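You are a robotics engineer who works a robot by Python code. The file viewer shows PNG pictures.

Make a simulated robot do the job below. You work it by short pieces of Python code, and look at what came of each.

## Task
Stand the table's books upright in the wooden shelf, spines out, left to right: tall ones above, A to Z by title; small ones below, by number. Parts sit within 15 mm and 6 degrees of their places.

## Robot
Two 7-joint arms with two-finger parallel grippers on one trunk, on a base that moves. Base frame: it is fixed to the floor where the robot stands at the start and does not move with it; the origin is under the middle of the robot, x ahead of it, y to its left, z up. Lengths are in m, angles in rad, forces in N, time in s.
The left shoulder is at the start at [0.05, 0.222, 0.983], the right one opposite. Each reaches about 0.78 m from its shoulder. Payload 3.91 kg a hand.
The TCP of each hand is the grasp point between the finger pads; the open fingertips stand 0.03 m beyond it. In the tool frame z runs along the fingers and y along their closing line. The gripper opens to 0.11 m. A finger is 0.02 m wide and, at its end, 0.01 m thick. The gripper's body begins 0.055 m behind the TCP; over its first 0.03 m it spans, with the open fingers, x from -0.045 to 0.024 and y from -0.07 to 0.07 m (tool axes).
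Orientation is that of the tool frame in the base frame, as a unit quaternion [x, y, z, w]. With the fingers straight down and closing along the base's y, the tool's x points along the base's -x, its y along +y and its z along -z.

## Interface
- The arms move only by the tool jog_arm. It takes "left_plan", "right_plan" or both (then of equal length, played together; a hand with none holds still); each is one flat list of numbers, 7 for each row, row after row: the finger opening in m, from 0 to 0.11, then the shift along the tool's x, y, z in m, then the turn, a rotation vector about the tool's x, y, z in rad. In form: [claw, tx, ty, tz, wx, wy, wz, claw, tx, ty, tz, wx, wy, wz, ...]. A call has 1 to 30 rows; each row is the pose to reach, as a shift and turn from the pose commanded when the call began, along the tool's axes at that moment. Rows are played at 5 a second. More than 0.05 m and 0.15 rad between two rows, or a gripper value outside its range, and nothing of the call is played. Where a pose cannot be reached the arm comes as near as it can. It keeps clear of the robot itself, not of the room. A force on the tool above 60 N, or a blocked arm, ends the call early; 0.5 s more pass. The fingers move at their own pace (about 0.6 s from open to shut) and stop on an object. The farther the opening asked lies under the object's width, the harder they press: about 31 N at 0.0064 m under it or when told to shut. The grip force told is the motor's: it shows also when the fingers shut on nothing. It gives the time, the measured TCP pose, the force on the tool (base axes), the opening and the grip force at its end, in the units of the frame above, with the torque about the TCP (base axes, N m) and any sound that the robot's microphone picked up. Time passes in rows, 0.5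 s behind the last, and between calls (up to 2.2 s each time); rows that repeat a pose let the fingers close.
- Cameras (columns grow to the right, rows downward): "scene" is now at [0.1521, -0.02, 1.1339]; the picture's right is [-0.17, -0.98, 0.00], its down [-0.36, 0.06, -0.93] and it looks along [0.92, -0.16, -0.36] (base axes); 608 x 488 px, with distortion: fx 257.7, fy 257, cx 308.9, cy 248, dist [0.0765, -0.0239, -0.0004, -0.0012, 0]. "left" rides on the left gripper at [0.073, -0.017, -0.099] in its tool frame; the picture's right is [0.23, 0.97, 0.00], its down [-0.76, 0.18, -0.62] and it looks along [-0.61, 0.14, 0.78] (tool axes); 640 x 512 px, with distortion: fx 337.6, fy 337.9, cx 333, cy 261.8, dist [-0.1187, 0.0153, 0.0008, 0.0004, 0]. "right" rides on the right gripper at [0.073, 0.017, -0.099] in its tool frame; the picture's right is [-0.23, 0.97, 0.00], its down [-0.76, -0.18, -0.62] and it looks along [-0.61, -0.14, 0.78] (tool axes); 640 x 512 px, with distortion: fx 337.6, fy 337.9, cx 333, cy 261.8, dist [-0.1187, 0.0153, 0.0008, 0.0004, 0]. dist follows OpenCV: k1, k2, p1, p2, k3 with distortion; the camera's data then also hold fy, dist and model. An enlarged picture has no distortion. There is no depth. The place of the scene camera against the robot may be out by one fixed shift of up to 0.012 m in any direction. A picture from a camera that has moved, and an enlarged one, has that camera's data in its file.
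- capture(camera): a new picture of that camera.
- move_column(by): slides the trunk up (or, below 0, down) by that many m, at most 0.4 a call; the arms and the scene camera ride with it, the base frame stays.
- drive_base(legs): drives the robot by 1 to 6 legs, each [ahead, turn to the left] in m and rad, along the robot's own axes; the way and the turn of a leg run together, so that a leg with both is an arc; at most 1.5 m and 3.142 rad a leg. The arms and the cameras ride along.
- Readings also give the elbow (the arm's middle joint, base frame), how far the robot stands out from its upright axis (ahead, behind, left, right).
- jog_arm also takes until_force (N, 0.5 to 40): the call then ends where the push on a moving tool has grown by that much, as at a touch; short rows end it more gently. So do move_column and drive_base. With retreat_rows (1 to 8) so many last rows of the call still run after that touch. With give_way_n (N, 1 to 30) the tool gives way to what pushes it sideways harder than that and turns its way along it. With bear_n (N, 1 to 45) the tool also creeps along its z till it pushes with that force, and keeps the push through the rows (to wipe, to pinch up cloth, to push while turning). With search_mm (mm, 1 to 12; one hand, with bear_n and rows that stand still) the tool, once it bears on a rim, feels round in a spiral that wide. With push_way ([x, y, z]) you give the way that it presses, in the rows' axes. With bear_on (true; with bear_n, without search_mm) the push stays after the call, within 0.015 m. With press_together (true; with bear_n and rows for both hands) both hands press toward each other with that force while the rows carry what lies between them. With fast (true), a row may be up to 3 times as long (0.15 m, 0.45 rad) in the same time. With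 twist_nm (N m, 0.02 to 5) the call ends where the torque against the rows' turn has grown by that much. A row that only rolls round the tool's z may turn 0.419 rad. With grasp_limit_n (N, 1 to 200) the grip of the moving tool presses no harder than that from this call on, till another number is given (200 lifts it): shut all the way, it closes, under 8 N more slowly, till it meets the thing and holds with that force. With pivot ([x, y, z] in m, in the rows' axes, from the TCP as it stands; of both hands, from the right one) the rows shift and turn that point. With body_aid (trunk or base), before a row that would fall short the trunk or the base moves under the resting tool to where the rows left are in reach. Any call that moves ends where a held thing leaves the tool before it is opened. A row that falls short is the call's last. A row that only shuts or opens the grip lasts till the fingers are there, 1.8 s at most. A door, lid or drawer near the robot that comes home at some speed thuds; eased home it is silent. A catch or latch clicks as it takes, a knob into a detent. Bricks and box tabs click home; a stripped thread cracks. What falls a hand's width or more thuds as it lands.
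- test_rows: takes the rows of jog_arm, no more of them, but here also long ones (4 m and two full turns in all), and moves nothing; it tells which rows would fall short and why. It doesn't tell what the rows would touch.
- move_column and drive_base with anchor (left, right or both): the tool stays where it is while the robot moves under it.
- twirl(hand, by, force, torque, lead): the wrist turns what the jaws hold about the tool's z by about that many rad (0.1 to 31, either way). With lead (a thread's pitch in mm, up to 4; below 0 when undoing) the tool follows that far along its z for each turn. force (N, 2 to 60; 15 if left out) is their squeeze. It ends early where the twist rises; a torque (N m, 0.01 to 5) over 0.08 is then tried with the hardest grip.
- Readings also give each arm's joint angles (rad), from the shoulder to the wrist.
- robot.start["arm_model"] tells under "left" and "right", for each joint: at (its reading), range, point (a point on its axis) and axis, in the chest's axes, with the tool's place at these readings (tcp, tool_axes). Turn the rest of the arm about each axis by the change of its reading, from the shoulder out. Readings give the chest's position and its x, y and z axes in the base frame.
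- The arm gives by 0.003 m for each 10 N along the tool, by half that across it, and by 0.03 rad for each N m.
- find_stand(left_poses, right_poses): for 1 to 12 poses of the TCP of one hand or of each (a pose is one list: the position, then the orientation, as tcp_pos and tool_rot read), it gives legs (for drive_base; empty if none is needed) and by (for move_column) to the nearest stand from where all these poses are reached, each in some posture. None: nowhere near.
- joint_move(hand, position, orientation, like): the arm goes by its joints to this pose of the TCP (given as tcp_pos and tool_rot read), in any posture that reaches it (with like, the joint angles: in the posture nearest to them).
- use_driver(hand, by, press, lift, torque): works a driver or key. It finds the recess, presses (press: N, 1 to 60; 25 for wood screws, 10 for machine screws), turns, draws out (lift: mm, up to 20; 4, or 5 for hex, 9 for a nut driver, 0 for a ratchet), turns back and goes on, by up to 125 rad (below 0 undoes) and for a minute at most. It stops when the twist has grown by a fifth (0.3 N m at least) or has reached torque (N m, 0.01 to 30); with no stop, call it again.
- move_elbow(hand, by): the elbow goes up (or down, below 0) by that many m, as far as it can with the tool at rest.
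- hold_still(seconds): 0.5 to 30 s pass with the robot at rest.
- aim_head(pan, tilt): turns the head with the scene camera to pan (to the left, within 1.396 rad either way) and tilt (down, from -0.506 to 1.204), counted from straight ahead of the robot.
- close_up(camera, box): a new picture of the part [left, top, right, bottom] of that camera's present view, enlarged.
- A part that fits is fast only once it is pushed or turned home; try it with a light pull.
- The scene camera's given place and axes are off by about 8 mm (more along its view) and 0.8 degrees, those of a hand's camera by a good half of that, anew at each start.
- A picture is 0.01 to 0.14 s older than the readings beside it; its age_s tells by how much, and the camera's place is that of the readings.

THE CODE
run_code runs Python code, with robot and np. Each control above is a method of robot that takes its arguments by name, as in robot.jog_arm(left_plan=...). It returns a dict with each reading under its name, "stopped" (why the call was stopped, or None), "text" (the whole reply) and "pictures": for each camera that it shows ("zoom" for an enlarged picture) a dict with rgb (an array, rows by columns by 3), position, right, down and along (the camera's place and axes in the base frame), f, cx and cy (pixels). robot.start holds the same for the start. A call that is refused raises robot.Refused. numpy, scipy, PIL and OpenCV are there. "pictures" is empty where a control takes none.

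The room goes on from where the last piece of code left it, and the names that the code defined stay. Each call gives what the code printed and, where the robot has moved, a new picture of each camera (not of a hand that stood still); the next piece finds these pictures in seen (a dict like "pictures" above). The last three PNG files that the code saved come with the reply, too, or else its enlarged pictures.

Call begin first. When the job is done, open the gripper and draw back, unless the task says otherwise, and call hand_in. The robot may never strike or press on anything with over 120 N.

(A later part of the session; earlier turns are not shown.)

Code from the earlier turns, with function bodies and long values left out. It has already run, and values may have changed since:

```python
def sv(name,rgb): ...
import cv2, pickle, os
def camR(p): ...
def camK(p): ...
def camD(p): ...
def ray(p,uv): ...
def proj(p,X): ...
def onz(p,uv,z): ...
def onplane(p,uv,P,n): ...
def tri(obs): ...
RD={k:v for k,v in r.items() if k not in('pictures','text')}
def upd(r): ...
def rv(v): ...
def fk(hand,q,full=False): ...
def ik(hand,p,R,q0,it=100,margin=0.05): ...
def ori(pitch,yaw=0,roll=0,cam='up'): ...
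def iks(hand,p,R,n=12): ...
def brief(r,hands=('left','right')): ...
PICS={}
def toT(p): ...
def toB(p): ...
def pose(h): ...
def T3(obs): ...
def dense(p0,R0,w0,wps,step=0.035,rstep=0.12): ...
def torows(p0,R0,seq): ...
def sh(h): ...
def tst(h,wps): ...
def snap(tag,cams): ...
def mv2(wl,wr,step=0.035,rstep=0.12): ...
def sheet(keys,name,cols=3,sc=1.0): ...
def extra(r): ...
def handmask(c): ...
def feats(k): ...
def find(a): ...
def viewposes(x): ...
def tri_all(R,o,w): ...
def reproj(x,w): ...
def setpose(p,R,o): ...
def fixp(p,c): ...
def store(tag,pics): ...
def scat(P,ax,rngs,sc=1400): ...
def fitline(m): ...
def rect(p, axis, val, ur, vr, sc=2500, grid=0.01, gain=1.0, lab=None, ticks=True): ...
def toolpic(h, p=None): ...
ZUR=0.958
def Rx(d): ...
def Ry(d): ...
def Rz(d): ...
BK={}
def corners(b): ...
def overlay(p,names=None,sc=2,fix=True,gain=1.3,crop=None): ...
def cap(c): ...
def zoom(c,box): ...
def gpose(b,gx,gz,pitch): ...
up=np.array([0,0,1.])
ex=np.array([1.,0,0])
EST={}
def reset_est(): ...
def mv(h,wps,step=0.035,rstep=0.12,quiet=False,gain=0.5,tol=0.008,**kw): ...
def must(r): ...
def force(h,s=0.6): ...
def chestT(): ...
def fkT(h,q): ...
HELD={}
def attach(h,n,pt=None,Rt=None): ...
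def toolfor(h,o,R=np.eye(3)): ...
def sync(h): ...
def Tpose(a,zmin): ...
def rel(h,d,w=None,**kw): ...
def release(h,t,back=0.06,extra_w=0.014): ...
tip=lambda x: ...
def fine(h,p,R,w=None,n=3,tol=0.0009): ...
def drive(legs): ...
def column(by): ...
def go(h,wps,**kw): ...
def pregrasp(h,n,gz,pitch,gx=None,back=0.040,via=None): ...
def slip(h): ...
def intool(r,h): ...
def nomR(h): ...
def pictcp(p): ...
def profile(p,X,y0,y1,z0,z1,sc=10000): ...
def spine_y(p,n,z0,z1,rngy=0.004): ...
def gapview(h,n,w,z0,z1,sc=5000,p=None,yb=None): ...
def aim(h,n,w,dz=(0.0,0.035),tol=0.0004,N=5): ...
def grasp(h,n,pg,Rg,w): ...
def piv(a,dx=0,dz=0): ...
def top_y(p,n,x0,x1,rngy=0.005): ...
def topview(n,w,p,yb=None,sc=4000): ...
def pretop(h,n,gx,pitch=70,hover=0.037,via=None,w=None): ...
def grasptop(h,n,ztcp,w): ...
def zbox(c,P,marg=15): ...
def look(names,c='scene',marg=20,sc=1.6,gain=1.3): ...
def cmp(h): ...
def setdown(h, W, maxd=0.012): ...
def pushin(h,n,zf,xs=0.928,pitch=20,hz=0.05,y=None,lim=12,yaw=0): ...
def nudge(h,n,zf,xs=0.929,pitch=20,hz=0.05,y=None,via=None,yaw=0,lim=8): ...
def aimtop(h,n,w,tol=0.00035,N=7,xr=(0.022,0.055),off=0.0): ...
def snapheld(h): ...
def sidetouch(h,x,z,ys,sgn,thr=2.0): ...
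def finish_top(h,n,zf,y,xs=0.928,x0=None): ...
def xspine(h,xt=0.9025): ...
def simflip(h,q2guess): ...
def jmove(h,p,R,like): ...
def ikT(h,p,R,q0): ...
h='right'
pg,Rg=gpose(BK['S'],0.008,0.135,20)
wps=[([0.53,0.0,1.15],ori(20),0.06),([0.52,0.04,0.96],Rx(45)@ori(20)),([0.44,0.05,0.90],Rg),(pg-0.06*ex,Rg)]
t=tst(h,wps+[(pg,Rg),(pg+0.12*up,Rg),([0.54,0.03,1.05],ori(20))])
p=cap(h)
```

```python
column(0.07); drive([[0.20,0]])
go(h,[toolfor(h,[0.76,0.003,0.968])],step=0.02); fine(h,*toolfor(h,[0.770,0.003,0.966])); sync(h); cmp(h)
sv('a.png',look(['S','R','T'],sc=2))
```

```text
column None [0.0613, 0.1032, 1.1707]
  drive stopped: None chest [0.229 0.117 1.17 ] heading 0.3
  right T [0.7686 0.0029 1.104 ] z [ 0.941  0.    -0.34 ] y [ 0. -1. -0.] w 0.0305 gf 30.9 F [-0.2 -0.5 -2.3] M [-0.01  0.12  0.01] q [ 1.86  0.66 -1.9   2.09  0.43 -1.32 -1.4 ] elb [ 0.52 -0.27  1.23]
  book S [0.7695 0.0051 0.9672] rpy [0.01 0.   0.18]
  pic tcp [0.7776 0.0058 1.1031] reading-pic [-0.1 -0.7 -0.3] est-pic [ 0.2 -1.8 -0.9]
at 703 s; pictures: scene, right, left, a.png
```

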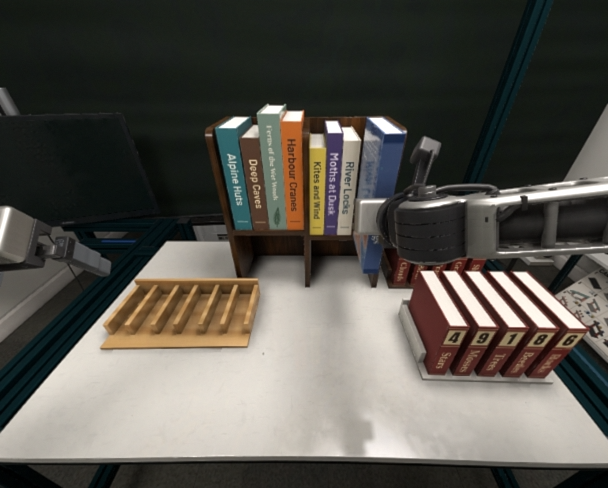

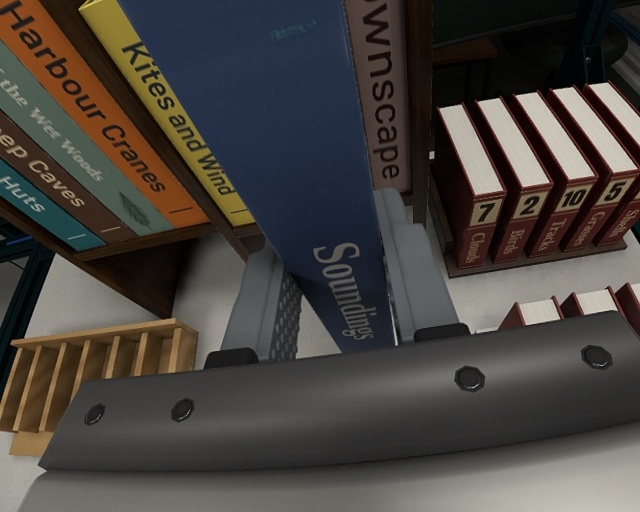

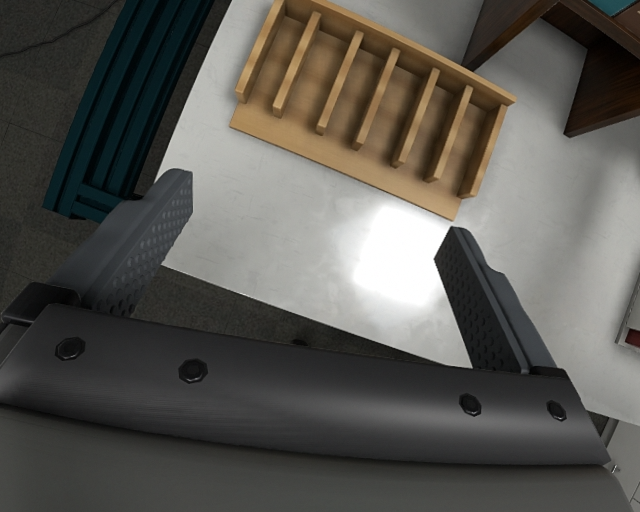

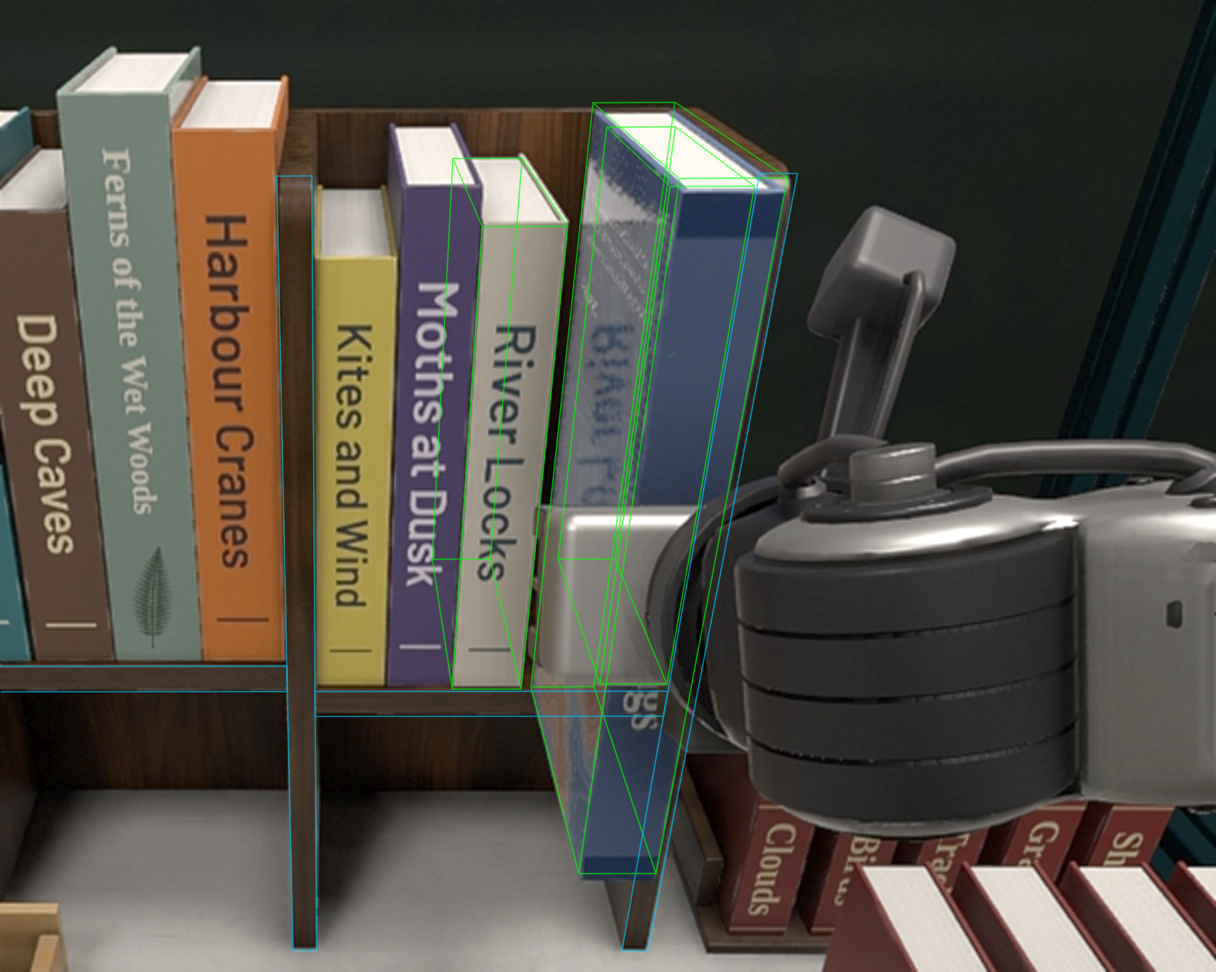

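```python
n_,ot,Rb=HELD[h]; HELD[h]=(n_,ot-0.0025*Rb[:,2],Rb)
must(rel(h,[0,-0.0018,0.0015],gain=0.2,quiet=True)); sync(h); cmp(h)
p,R=EST[h]
must(mv(h,[(p+0.03*ex,R)],step=0.003,until_force=2.5,gain=0.2)); sync(h)
p,R=EST[h]
must(mv(h,[([0.889,p[1],p[2]],R)],step=0.006,until_force=3,gain=0.3)); sync(h)
setdown(h,2.2)
x0=BK['S']['o'][0]; y0=BK['S']['o'][1]
release(h,0.031,back=0.06)
BK['S'].update(o=np.array([x0,y0,ZUR]),R=np.eye(3))
sv('a.png',overlay(cap(h),['S'],sc=1.6))
pushin(h,'S',ZUR,xs=0.930,hz=0.06,lim=5)
sv('b.png',look(['K','T'],sc=2))
```

```text
book S [0.7695 0.0023 0.9663] rpy [-0.08 -0.01  0.12]
  pic tcp [0.7782 0.0026 1.1029] reading-pic [-0.7 -0.1  1.5] est-pic [-0.5 -0.4  0.9]
  right T [0.8075 0.0036 1.1024] z [ 0.939  0.001 -0.344] y [ 0.002 -1.     0.002] w 0.0305 gf 30.3 F [-0.8  0.9 -2.1] M [0.03 0.14 0.  ] q [ 1.83  0.62 -1.89  1.94  0.44 -1.22 -1.45] elb [ 0.53 -0.26  1.23]
  book S [0.7993 0.0033 0.9643] rpy [-0.1   0.08  0.11]
  right T [0.8877 0.0016 1.1032] z [ 0.939  0.003 -0.344] y [ 0.003 -1.     0.   ] w 0.0305 gf 30.8 F [-0.1 -0.3 -1.5] M [-0.    0.15 -0.02] q [ 1.8   0.5  -1.9   1.57  0.49 -0.98 -1.55] elb [ 0.55 -0.23  1.22]
  book S [0.8795 0.0016 0.9651] rpy [-0.    0.1   0.17]
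  mean F [-0.41 -0.02 -2.1 ] M [-0.013  0.143  0.01 ] w 0.0305
  note: stopped in row 8 (right hand): the force on the tool changed by as much as was asked; the commanded pose now lies on the row's line, as far along as the tool got
  !! stopped stopped in row 8 (right hand): the force on the tool changed by as much as was asked; the commanded pose now lies on the row's line, as far along as the tool got err 0.0074 0.002
  mean F [-1.02 -0.74 -1.5 ] M [-0.001  0.104  0.02 ] w 0.0305
  mean F [-0.04 -0.22  0.1 ] M [-0.034  0.073 -0.03 ] w 0.0305
  book S [0.8806 0.0032 0.9606] rpy [ 0.01 -0.16  0.02]
  book S [0.8806 0.0032 0.9606] rpy [ 0.01 -0.16  0.02]
  right T [0.8288 0.0032 1.0982] z [ 0.94   0.002 -0.34 ] y [ 0.002 -1.    -0.002] w 0.0447 gf 0.1 F [0.4 0.1 0.3] M [ 0.02 -0.03  0.  ] q [ 1.82  0.59 -1.89  1.85  0.43 -1.16 -1.46] elb [ 0.53 -0.25  1.23]
  note: stopped in row 14 (right hand): the force on the tool changed by as much as was asked; the commanded pose now lies on the row's line, as far along as the tool got
  !! stopped stopped in row 14 (right hand): the force on the tool changed by as much as was asked; the commanded pose now lies on the row's line, as far along as the tool got err 0.009 0.004
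  right T [0.8905 0.0036 1.0192] z [ 0.939  0.002 -0.345] y [ 0.002 -1.    -0.001] w 0.0035 gf 0.8 F [-0.1 -0.  -0.2] M [-0.01  0.01  0.  ] q [ 1.64  0.46 -1.95  1.52  0.29 -0.96 -1.39] elb [ 0.56 -0.22  1.18]
  spine now [0.921  0.0032 0.958 ]
at 724 s; pictures: scene, right, a.png, b.png
```

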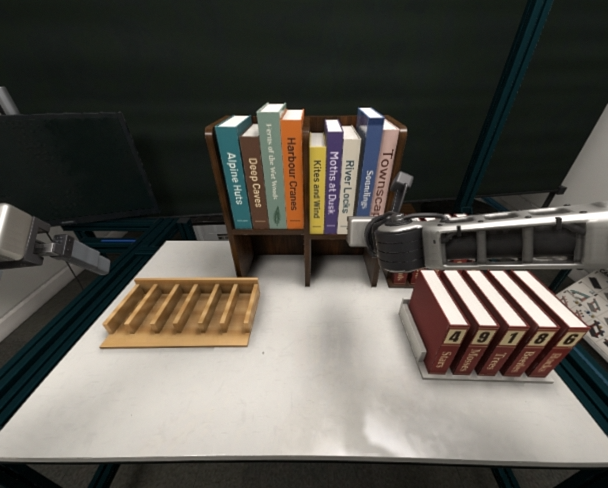

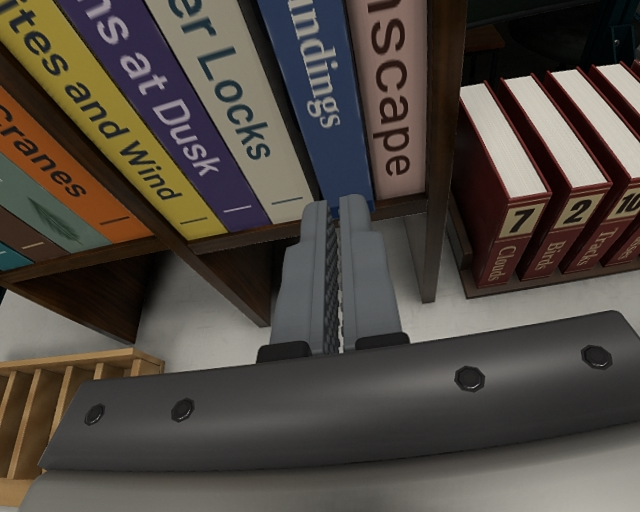

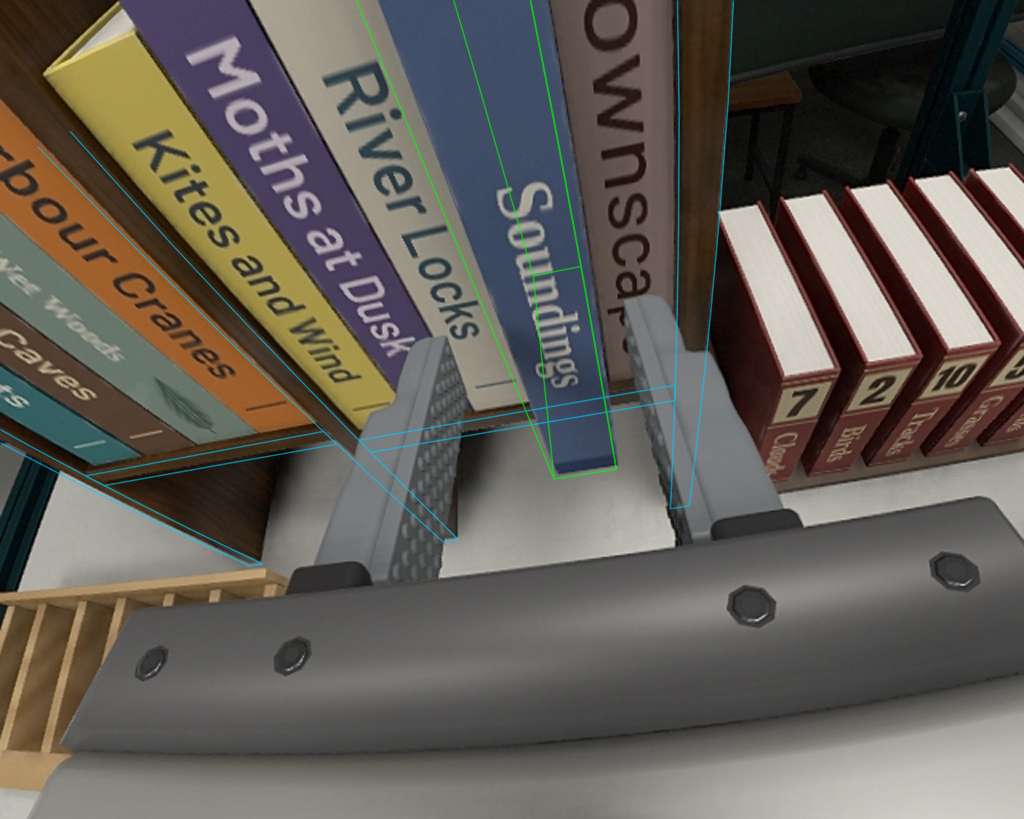

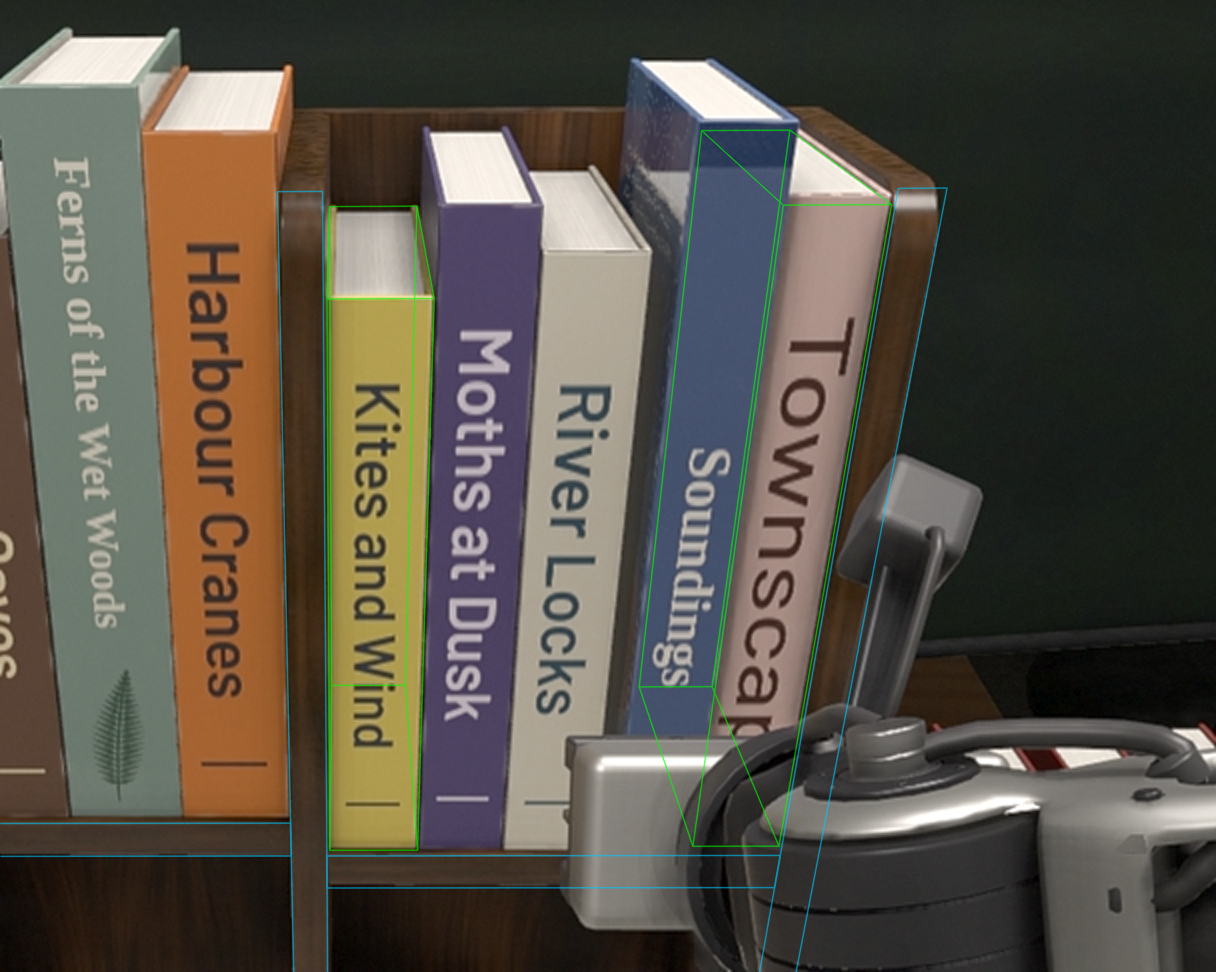

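```python
nudge(h,'S',ZUR,hz=0.125,xs=0.931,y=0.002,lim=7)
go(h,[([0.80,0.0,1.10],ori(20),0.06)])
p=cap(h); sv('a.png',rect(p,'z',0.958,(0.14,-0.07),(1.0,0.89),sc=4000,gain=2))
go(h,[([0.74,-0.10,1.10],ori(45),0.06)])
pl=cap('left'); ps=zoom('scene',[90,240,290,360])
sv('b.png',np.vstack([rect(pl,'z',z_,(0.42,0.22),(0.94,0.82),sc=3500,gain=1.2) for z_ in(0.780,0.815,0.83)]))
sv('c.png',np.vstack([rect(ps,'z',z_,(0.42,0.22),(0.94,0.82),sc=3500,gain=1.2) for z_ in(0.780,0.815,0.83)]))
```

```text
right T [0.901  0.0016 1.0865] z [ 0.94  -0.001 -0.341] y [-0.001 -1.    -0.001] w 0.0035 gf 0.0 F [-1.2  0.1  1.2] M [-0.01 -0.01  0.  ] q [ 1.75  0.48 -1.88  1.5   0.45 -0.95 -1.54] elb [ 0.55 -0.22  1.21]
  spine now [0.9315 0.002  0.958 ]
  right T [ 0.7994 -0.0005  1.1003] z [ 0.94   0.002 -0.34 ] y [ 0.002 -1.    -0.002] w 0.0599 gf 0.1 F [-0.1 -0.3  0. ] M [-0.01 -0.    0.01] q [ 1.84  0.64 -1.89  1.98  0.43 -1.23 -1.44] elb [ 0.52 -0.27  1.23]
  right T [ 0.739  -0.098   1.0991] z [ 0.704  0.005 -0.711] y [ 0.005 -1.    -0.001] w 0.0599 gf 0.1 F [-0.1  0.6 -0.5] M [-0.    0.04  0.02] q [ 2.03  0.98 -1.88  2.07  1.1  -1.17 -1.92] elb [ 0.45 -0.34  1.24]
at 732 s; pictures: scene, right, a.png, b.png, c.png
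```

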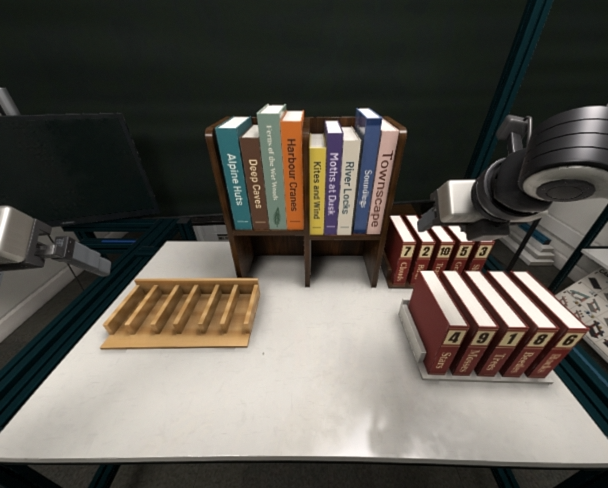

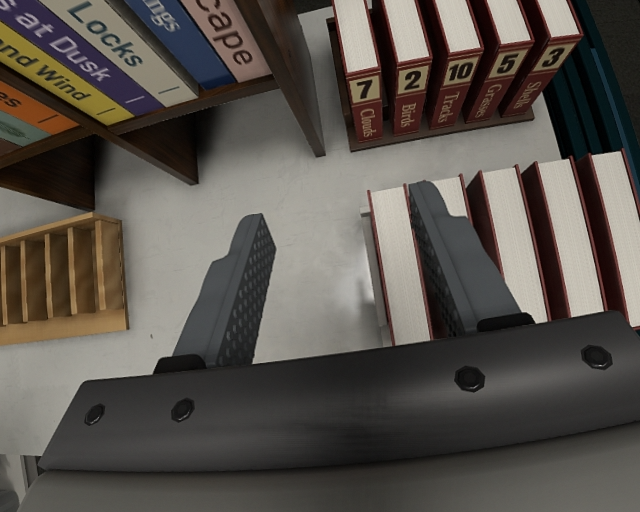

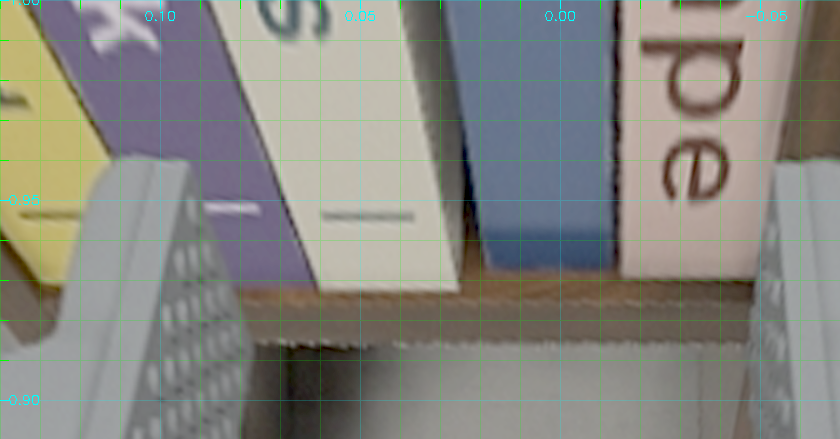

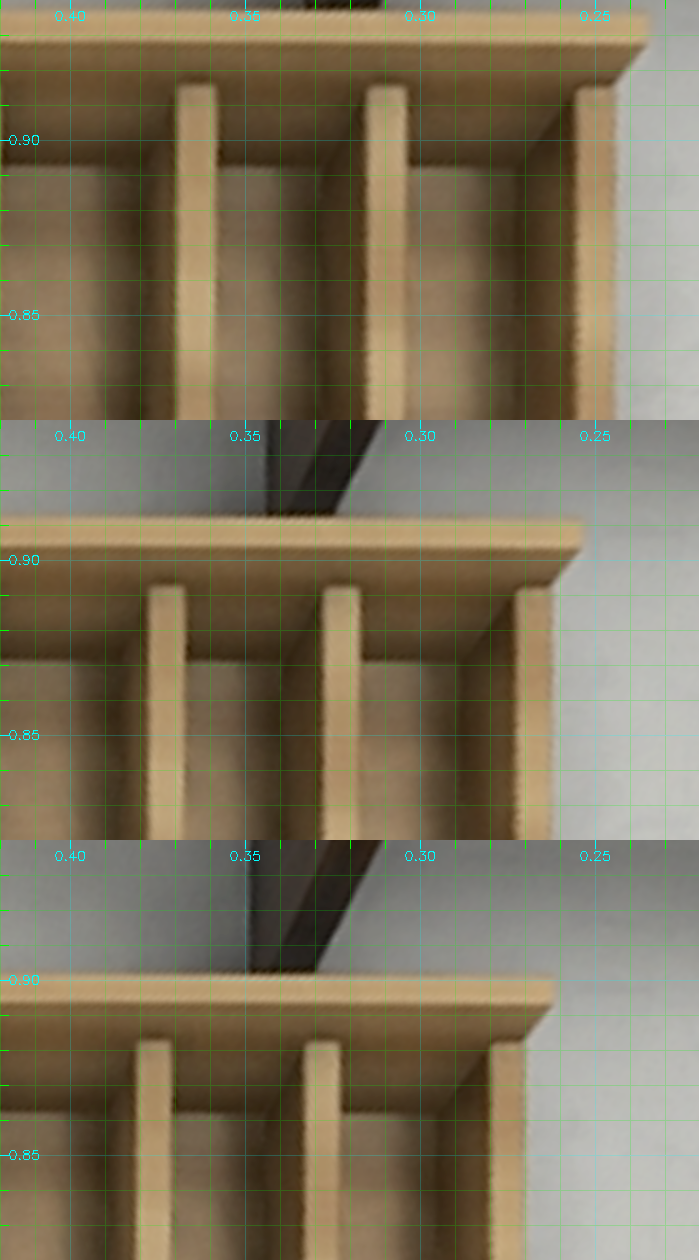

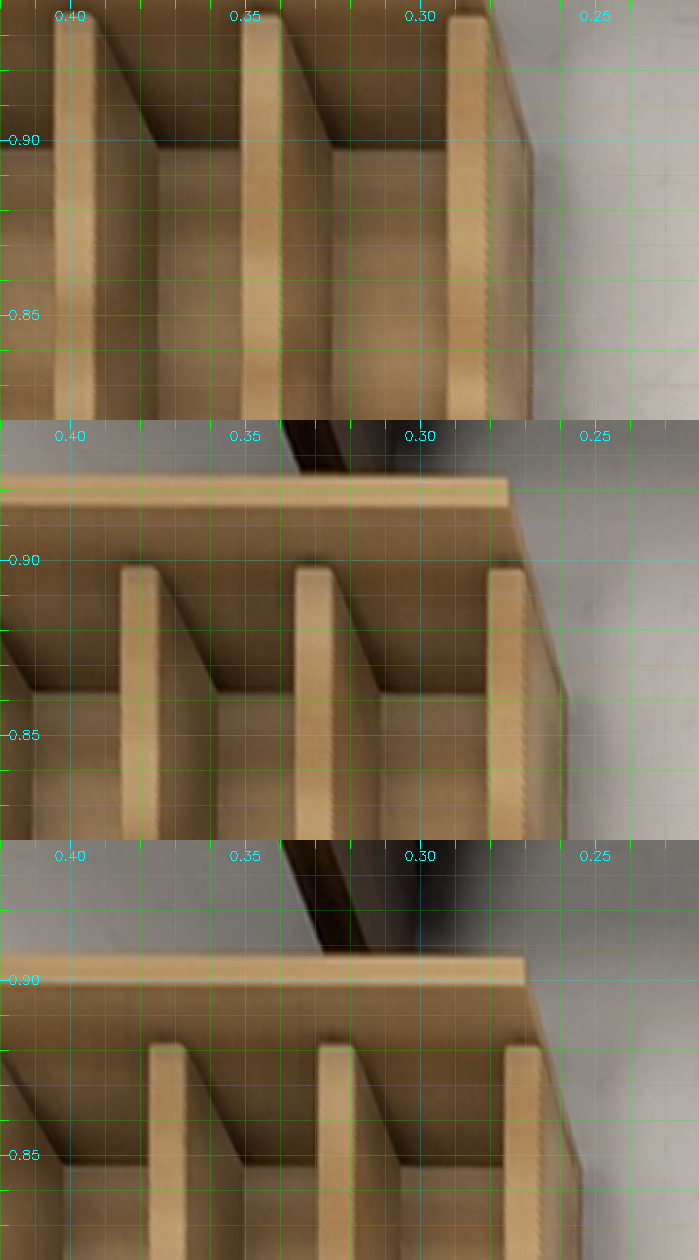

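```python
for n in range(1,11): BK[n]['d']=(0.148,0.033,0.150)
PARK={'left':([0.66,0.47,1.12],ori(55))}
go('left',[PARK['left']],quiet=True)
drive([[0.045,0]]); column(-0.035)
h='right'; R=ori(55)
go(h,[([0.76,-0.15,1.08],R,0.037)])
for n in(1,2,3,4,6):
    b=BK[n]['o']; pt=b+[0.033,0,0.158]
    print(n,tst(h,[([pt[0],pt[1],1.1],R),(pt,R),([pt[0],pt[1],1.115],R),([0.79,pt[1],1.115],R)]))
for y in(0.2335,0.2,-0.033): print(y,tst(h,[([0.79,y,1.1],R),([0.79,y,0.945],R),([0.888,y,0.945],R),([0.81,y,0.93],ori(45)),([0.81,y,0.86],None),([0.902,y,0.86],None)]))
print(tst('left',[([0.78,0.30,1.0],ori(40)),([0.84,0.22,0.89],ori(25)),([0.89,0.30,0.89],None),([0.902,0.30,0.86],ori(45))]))
```

```text
drive stopped: None chest [0.274 0.118 1.169] heading 0.3
  column None [0.2962, 0.0304, 1.1355]
  right T [ 0.758  -0.1507  1.0782] z [ 0.578  0.002 -0.816] y [ 0.002 -1.    -0.002] w 0.0366 gf 0.0 F [-0.9 -0.4  0. ] M [-0.02  0.03 -0.02] q [ 2.09  1.12 -1.84  2.04  1.37 -1.27 -2.19] elb [ 0.46 -0.36  1.2 ]
1 every row is in reach
2 every row is in reach
3 right hand would fall short: row 2, 3, 4, 5, 6, 7 (row 2: joint 7 at its end (1 is at the shoulder); short by 0.04 m and 0.0 rad; another posture of the arm reaches the last pose; with body_aid the robot looks for a place from which the rows are in reach)
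4 every row is in reach
6 every row is in reach
0.2335 every row is in reach
0.2 every row is in reach
-0.033 every row is in reach
every row is in reach
at 736 s; pictures: scene, right, left
```

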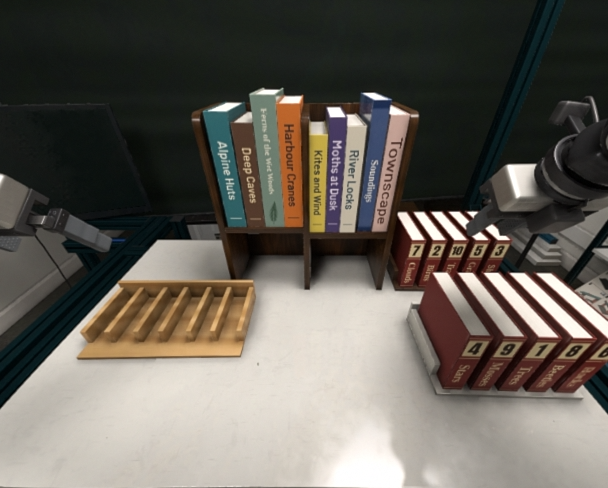

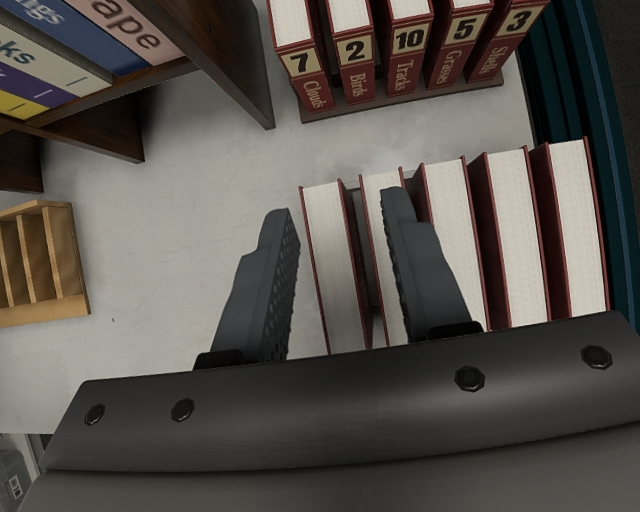

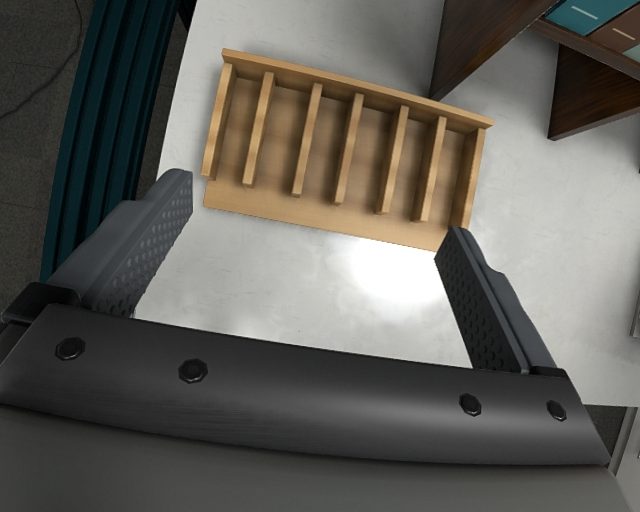

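```python
go(h,[([0.70,-0.15,1.17],ori(45))])
q=np.array(RD[h+'_joint angles']); q2=q.copy(); q2[4]-=np.pi; q2[5]*=-1; q2[6]+=np.pi; print(q2)
Pp=np.array([fkT(h,q+(q2-q)*s)[0] for s in np.linspace(0,1,9)]); print(Pp.round(3))
assert Pp[:,2].min()>1.08 and Pp[:,0].max()<0.8
jmove(h,*pose(h),q2); print(RD['chest position'])
R=ori(55)
for n in(1,2,3,4,6):
    b=BK[n]['o']; pt=b+[0.033,0,0.158]
    print(n,tst(h,[([pt[0],pt[1],1.1],R),(pt,R),([pt[0],pt[1],1.115],R),([0.79,pt[1],1.115],R)]))
for y in(0.2335,0.2,-0.033): print(y,tst(h,[([0.79,y,1.1],R),([0.79,y,0.945],R),([0.888,y,0.945],R),([0.81,y,0.93],ori(45)),([0.81,y,0.86],None),([0.902,y,0.86],None)]))
```

```text
right T [ 0.7012 -0.1496  1.1701] z [ 0.702 -0.    -0.712] y [-0.003 -1.    -0.002] w 0.0366 gf 0.1 F [ 0.5  0.6 -0.1] M [0.01 0.01 0.01] q [ 2.32  1.23 -1.73  2.2   1.45 -1.43 -2.15] elb [ 0.41 -0.37  1.21]
[ 2.321   1.225  -1.728   2.201  -1.6916  1.429   0.9926]
[[ 0.702 -0.149  1.17 ]
 [ 0.749 -0.127  1.251]
 [ 0.747 -0.089  1.33 ]
 [ 0.707 -0.038  1.372]
 [ 0.66   0.008  1.358]
 [ 0.635  0.029  1.3  ]
 [ 0.642  0.008  1.227]
 [ 0.673 -0.057  1.176]
 [ 0.702 -0.149  1.17 ]]
None
  right T [ 0.7018 -0.1496  1.1696] z [ 0.703  0.003 -0.711] y [-0.003 -1.    -0.007] w 0.0366 gf 0.0 F [0.2 1.  0.1] M [-0.02 -0.01 -0.02] q [ 2.25  1.24 -1.65  2.21 -1.7   1.45  0.99] elb [ 0.42 -0.38  1.21]
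[0.296, 0.0306, 1.1365]
1 every row is in reach
2 every row is in reach
3 every row is in reach
4 every row is in reach
6 every row is in reach
0.2335 every row is in reach
0.2 every row is in reach
-0.033 every row is in reach
at 742 s; pictures: scene, right
```

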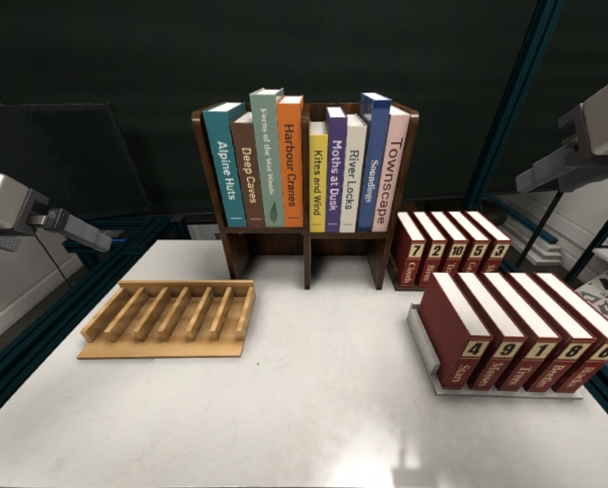

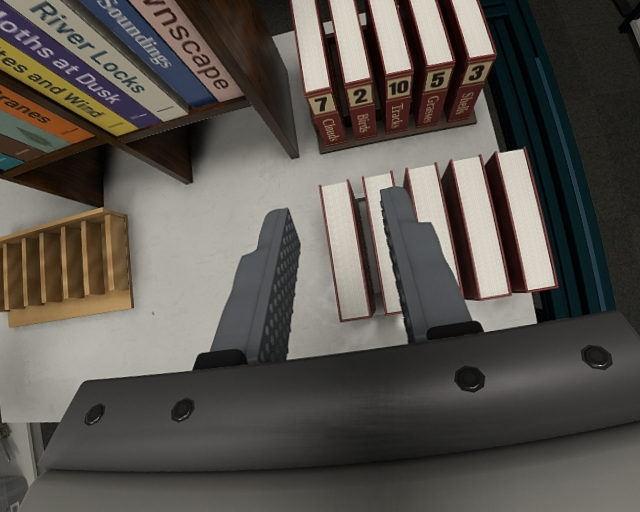

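```python
p=cap('scene'); sv('a.png',cv2.resize(p['rgb'],None,fx=2,fy=2,interpolation=cv2.INTER_CUBIC))
```

```text
at 742 s; pictures: a.png
```

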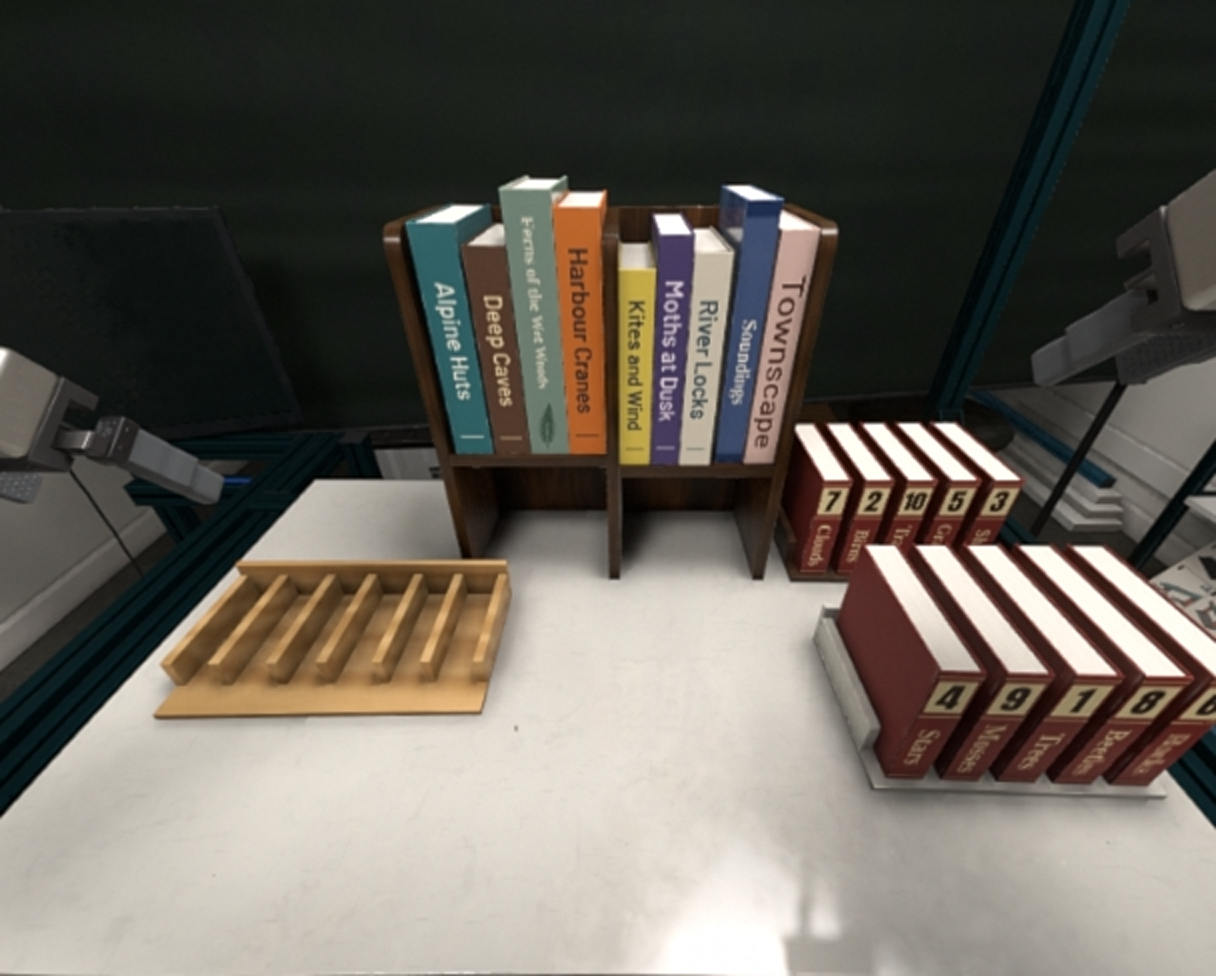

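```python
print([type(k) for k in BK][:8]); h='right'
n='1' if '1' in BK else 1
sh(h)
pt,w,dy=pretop(h,n,0.033,pitch=55,hover=0.037,w=0.037)
sv('b.png',overlay(cap(h),[n],sc=1.5)); sh(h)
```

```text
[<class 'str'>, <class 'str'>, <class 'str'>, <class 'str'>, <class 'str'>, <class 'str'>, <class 'int'>, <class 'int'>]
  right T [ 0.7018 -0.1496  1.1696] z [ 0.703  0.003 -0.711] y [-0.003 -1.    -0.007] w 0.0366 gf 0.0 F [0.2 1.  0.1] M [-0.02 -0.01 -0.02] q [ 2.25  1.24 -1.65  2.21 -1.7   1.45  0.99] elb [ 0.42 -0.38  1.21]
  aim 1 dy -0.0019 pages 0.0280 y -0.2225
  aim 1 dy -0.0012 pages 0.0282 y -0.2237
  aim 1 dy -0.0002 pages 0.0278 y -0.2237
  right T [ 0.6961 -0.2239  0.9784] z [ 0.573 -0.003 -0.819] y [-0.003 -1.     0.002] w 0.0366 gf 0.1 F [-0.4  0.3 -0.5] M [-0.04  0.01  0.  ] q [ 1.84  1.52 -1.85  2.25 -2.01  1.11  0.84] elb [ 0.36 -0.4   1.14]
at 745 s; pictures: scene, right, a.png, b.png
```

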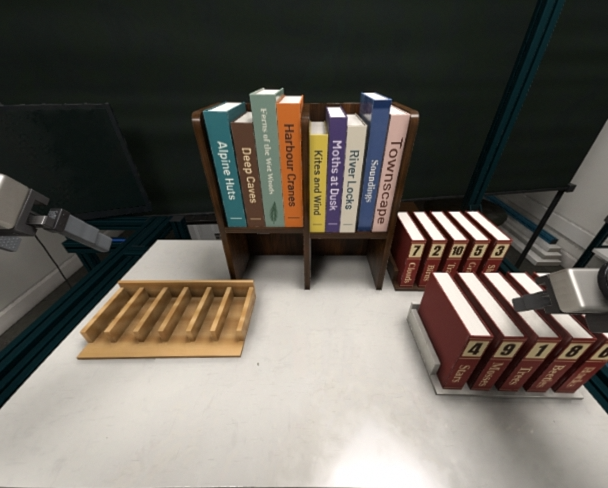

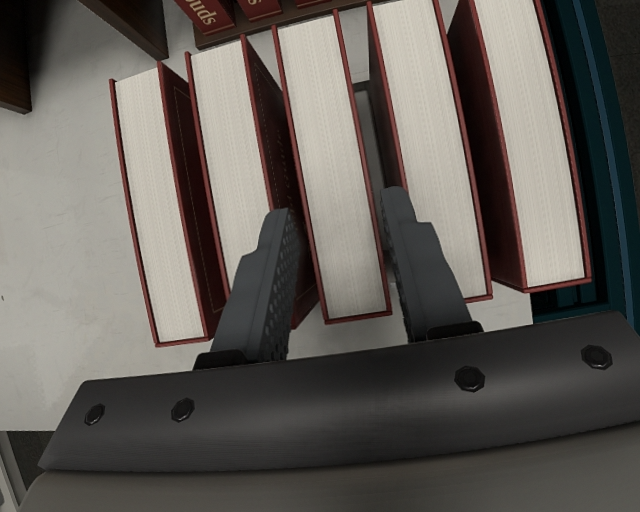

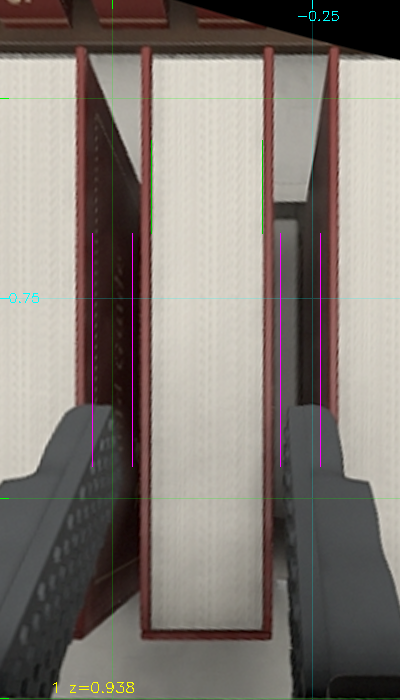

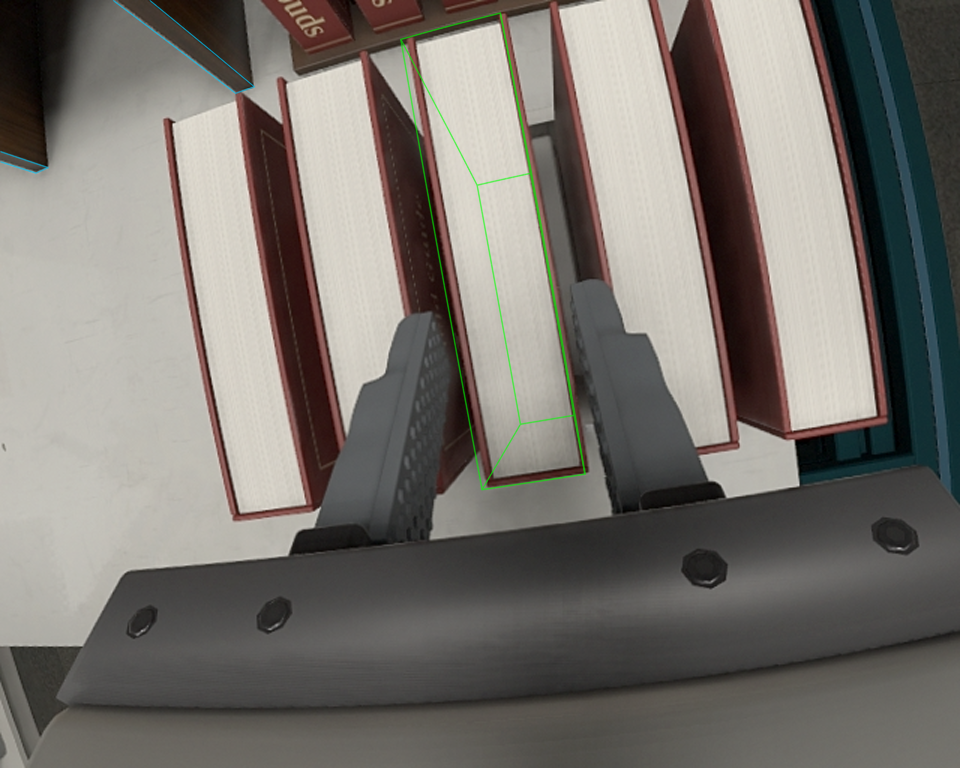

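```python
F0,M0=force(h,1.0)
grasptop(h,n,0.947,w); snapheld(h); sh(h)
must(rel(h,[0,0,0.02],step=0.005,quiet=True)); F,M=force(h,1.5); print('dF',(F-F0).round(2),'dM',(M-M0).round(3)); sync(h)
sv('a.png',overlay(cap(h),[n],sc=1.5)); sv('b.png',look([n,4]))
```

```text
mean F [-0.64 -0.31 -0.4 ] M [ 0.013  0.025 -0.05 ] w 0.0366
  right T [ 0.6969 -0.2243  0.9473] z [ 0.574 -0.005 -0.819] y [-0.002 -1.     0.004] w 0.0332 gf 30.5 F [-0.4  0.3  0.5] M [-0.01 -0.    0.04] q [ 1.76  1.52 -1.89  2.24 -2.1   1.03  0.88] elb [ 0.36 -0.4   1.13]
  right T [ 0.6969 -0.2243  0.9473] z [ 0.574 -0.005 -0.819] y [-0.002 -1.     0.004] w 0.0332 gf 30.5 F [-0.4  0.3  0.5] M [-0.01 -0.    0.04] q [ 1.76  1.52 -1.89  2.24 -2.1   1.03  0.88] elb [ 0.36 -0.4   1.13]
  mean F [ 0.39  0.44 -4.7 ] M [-0.031  0.2    0.   ] w 0.0332
dF [ 1.02  0.74 -4.3 ] dM [-0.044  0.175  0.05 ]
  book 1 [ 0.6632 -0.2237  0.8103] rpy [ 0.09 -0.1  -0.03]
at 752 s; pictures: scene, right, a.png, b.png
```

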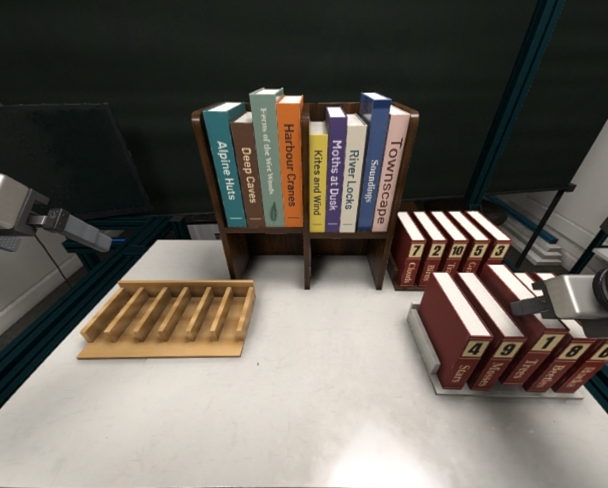

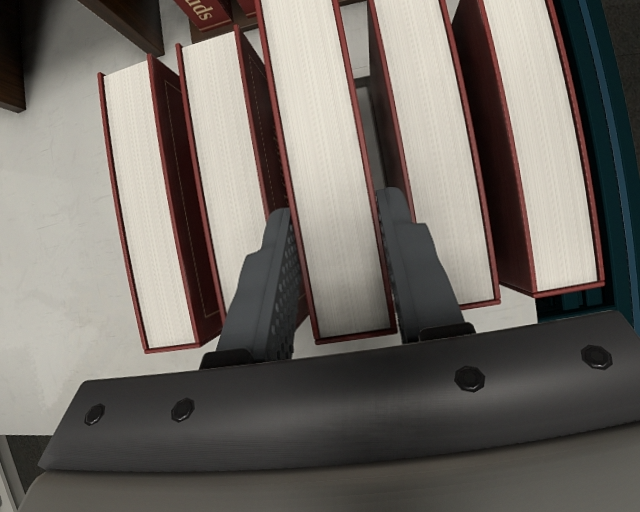

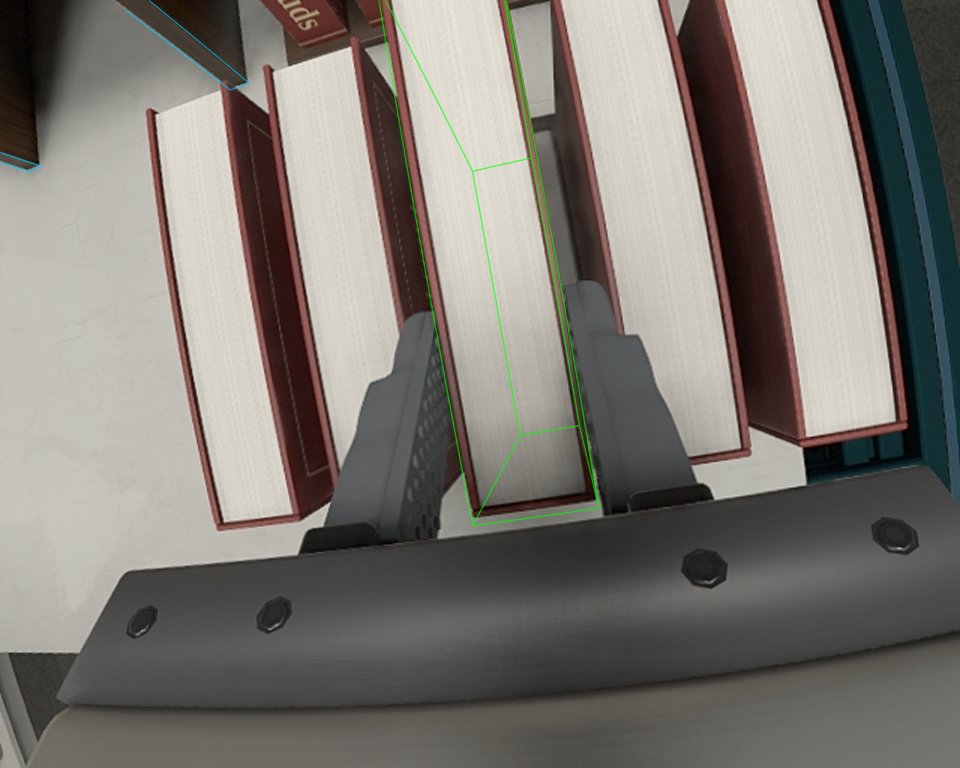

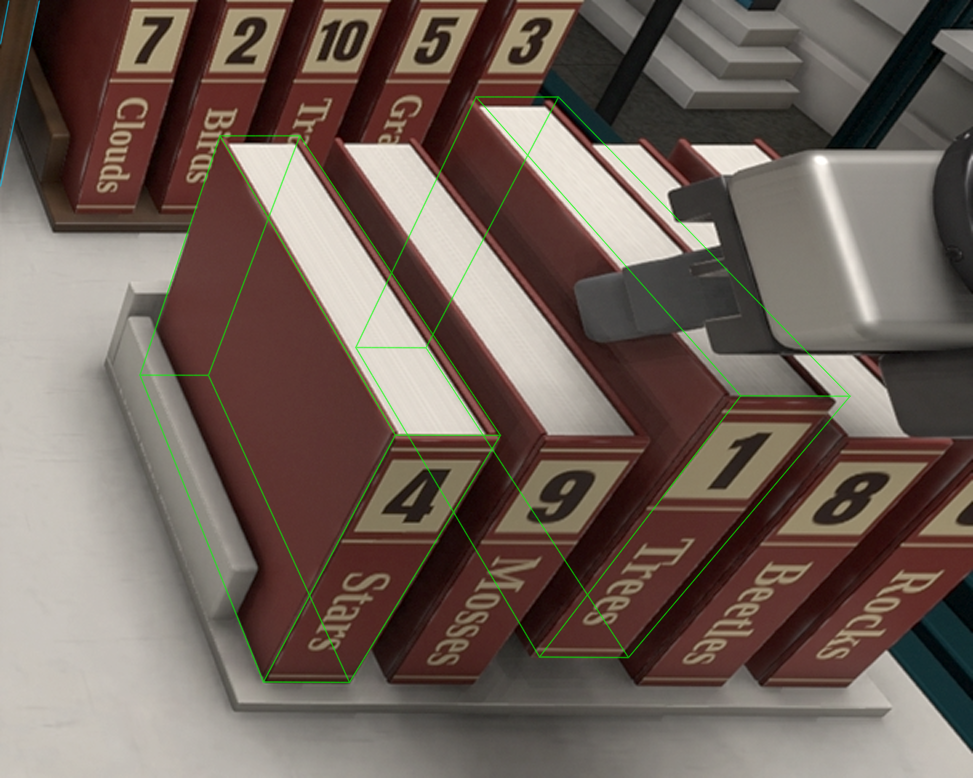

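```python
go(h,[toolfor(h,[0.664,-0.2237,0.86])],step=0.012,quiet=True)
go(h,[toolfor(h,[0.664,-0.2237,0.965]),toolfor(h,[0.70,-0.03,0.965]),toolfor(h,[0.74,0.10,0.86]),toolfor(h,[0.755,0.225,0.81])],step=0.025,quiet=True)
fine(h,*toolfor(h,[0.76,0.238,0.788])); sh(h); sync(h)
sv('a.png',overlay(cap(h),[n],sc=1.5)); sv('b.png',look([n],marg=40))
```

```text
right T [0.7921 0.2379 0.9457] z [ 0.572 -0.002 -0.82 ] y [ 0.002 -1.     0.004] w 0.0332 gf 30.9 F [-0.2  0.  -4.9] M [-0.04  0.19  0.  ] q [ 1.64 -0.15 -1.78  1.26 -2.06  1.32  1.54] elb [ 0.61 -0.04  1.15]
  book 1 [0.7591 0.2372 0.7876] rpy [-0.23  0.11  0.13]
at 760 s; pictures: scene, right, a.png, b.png
```

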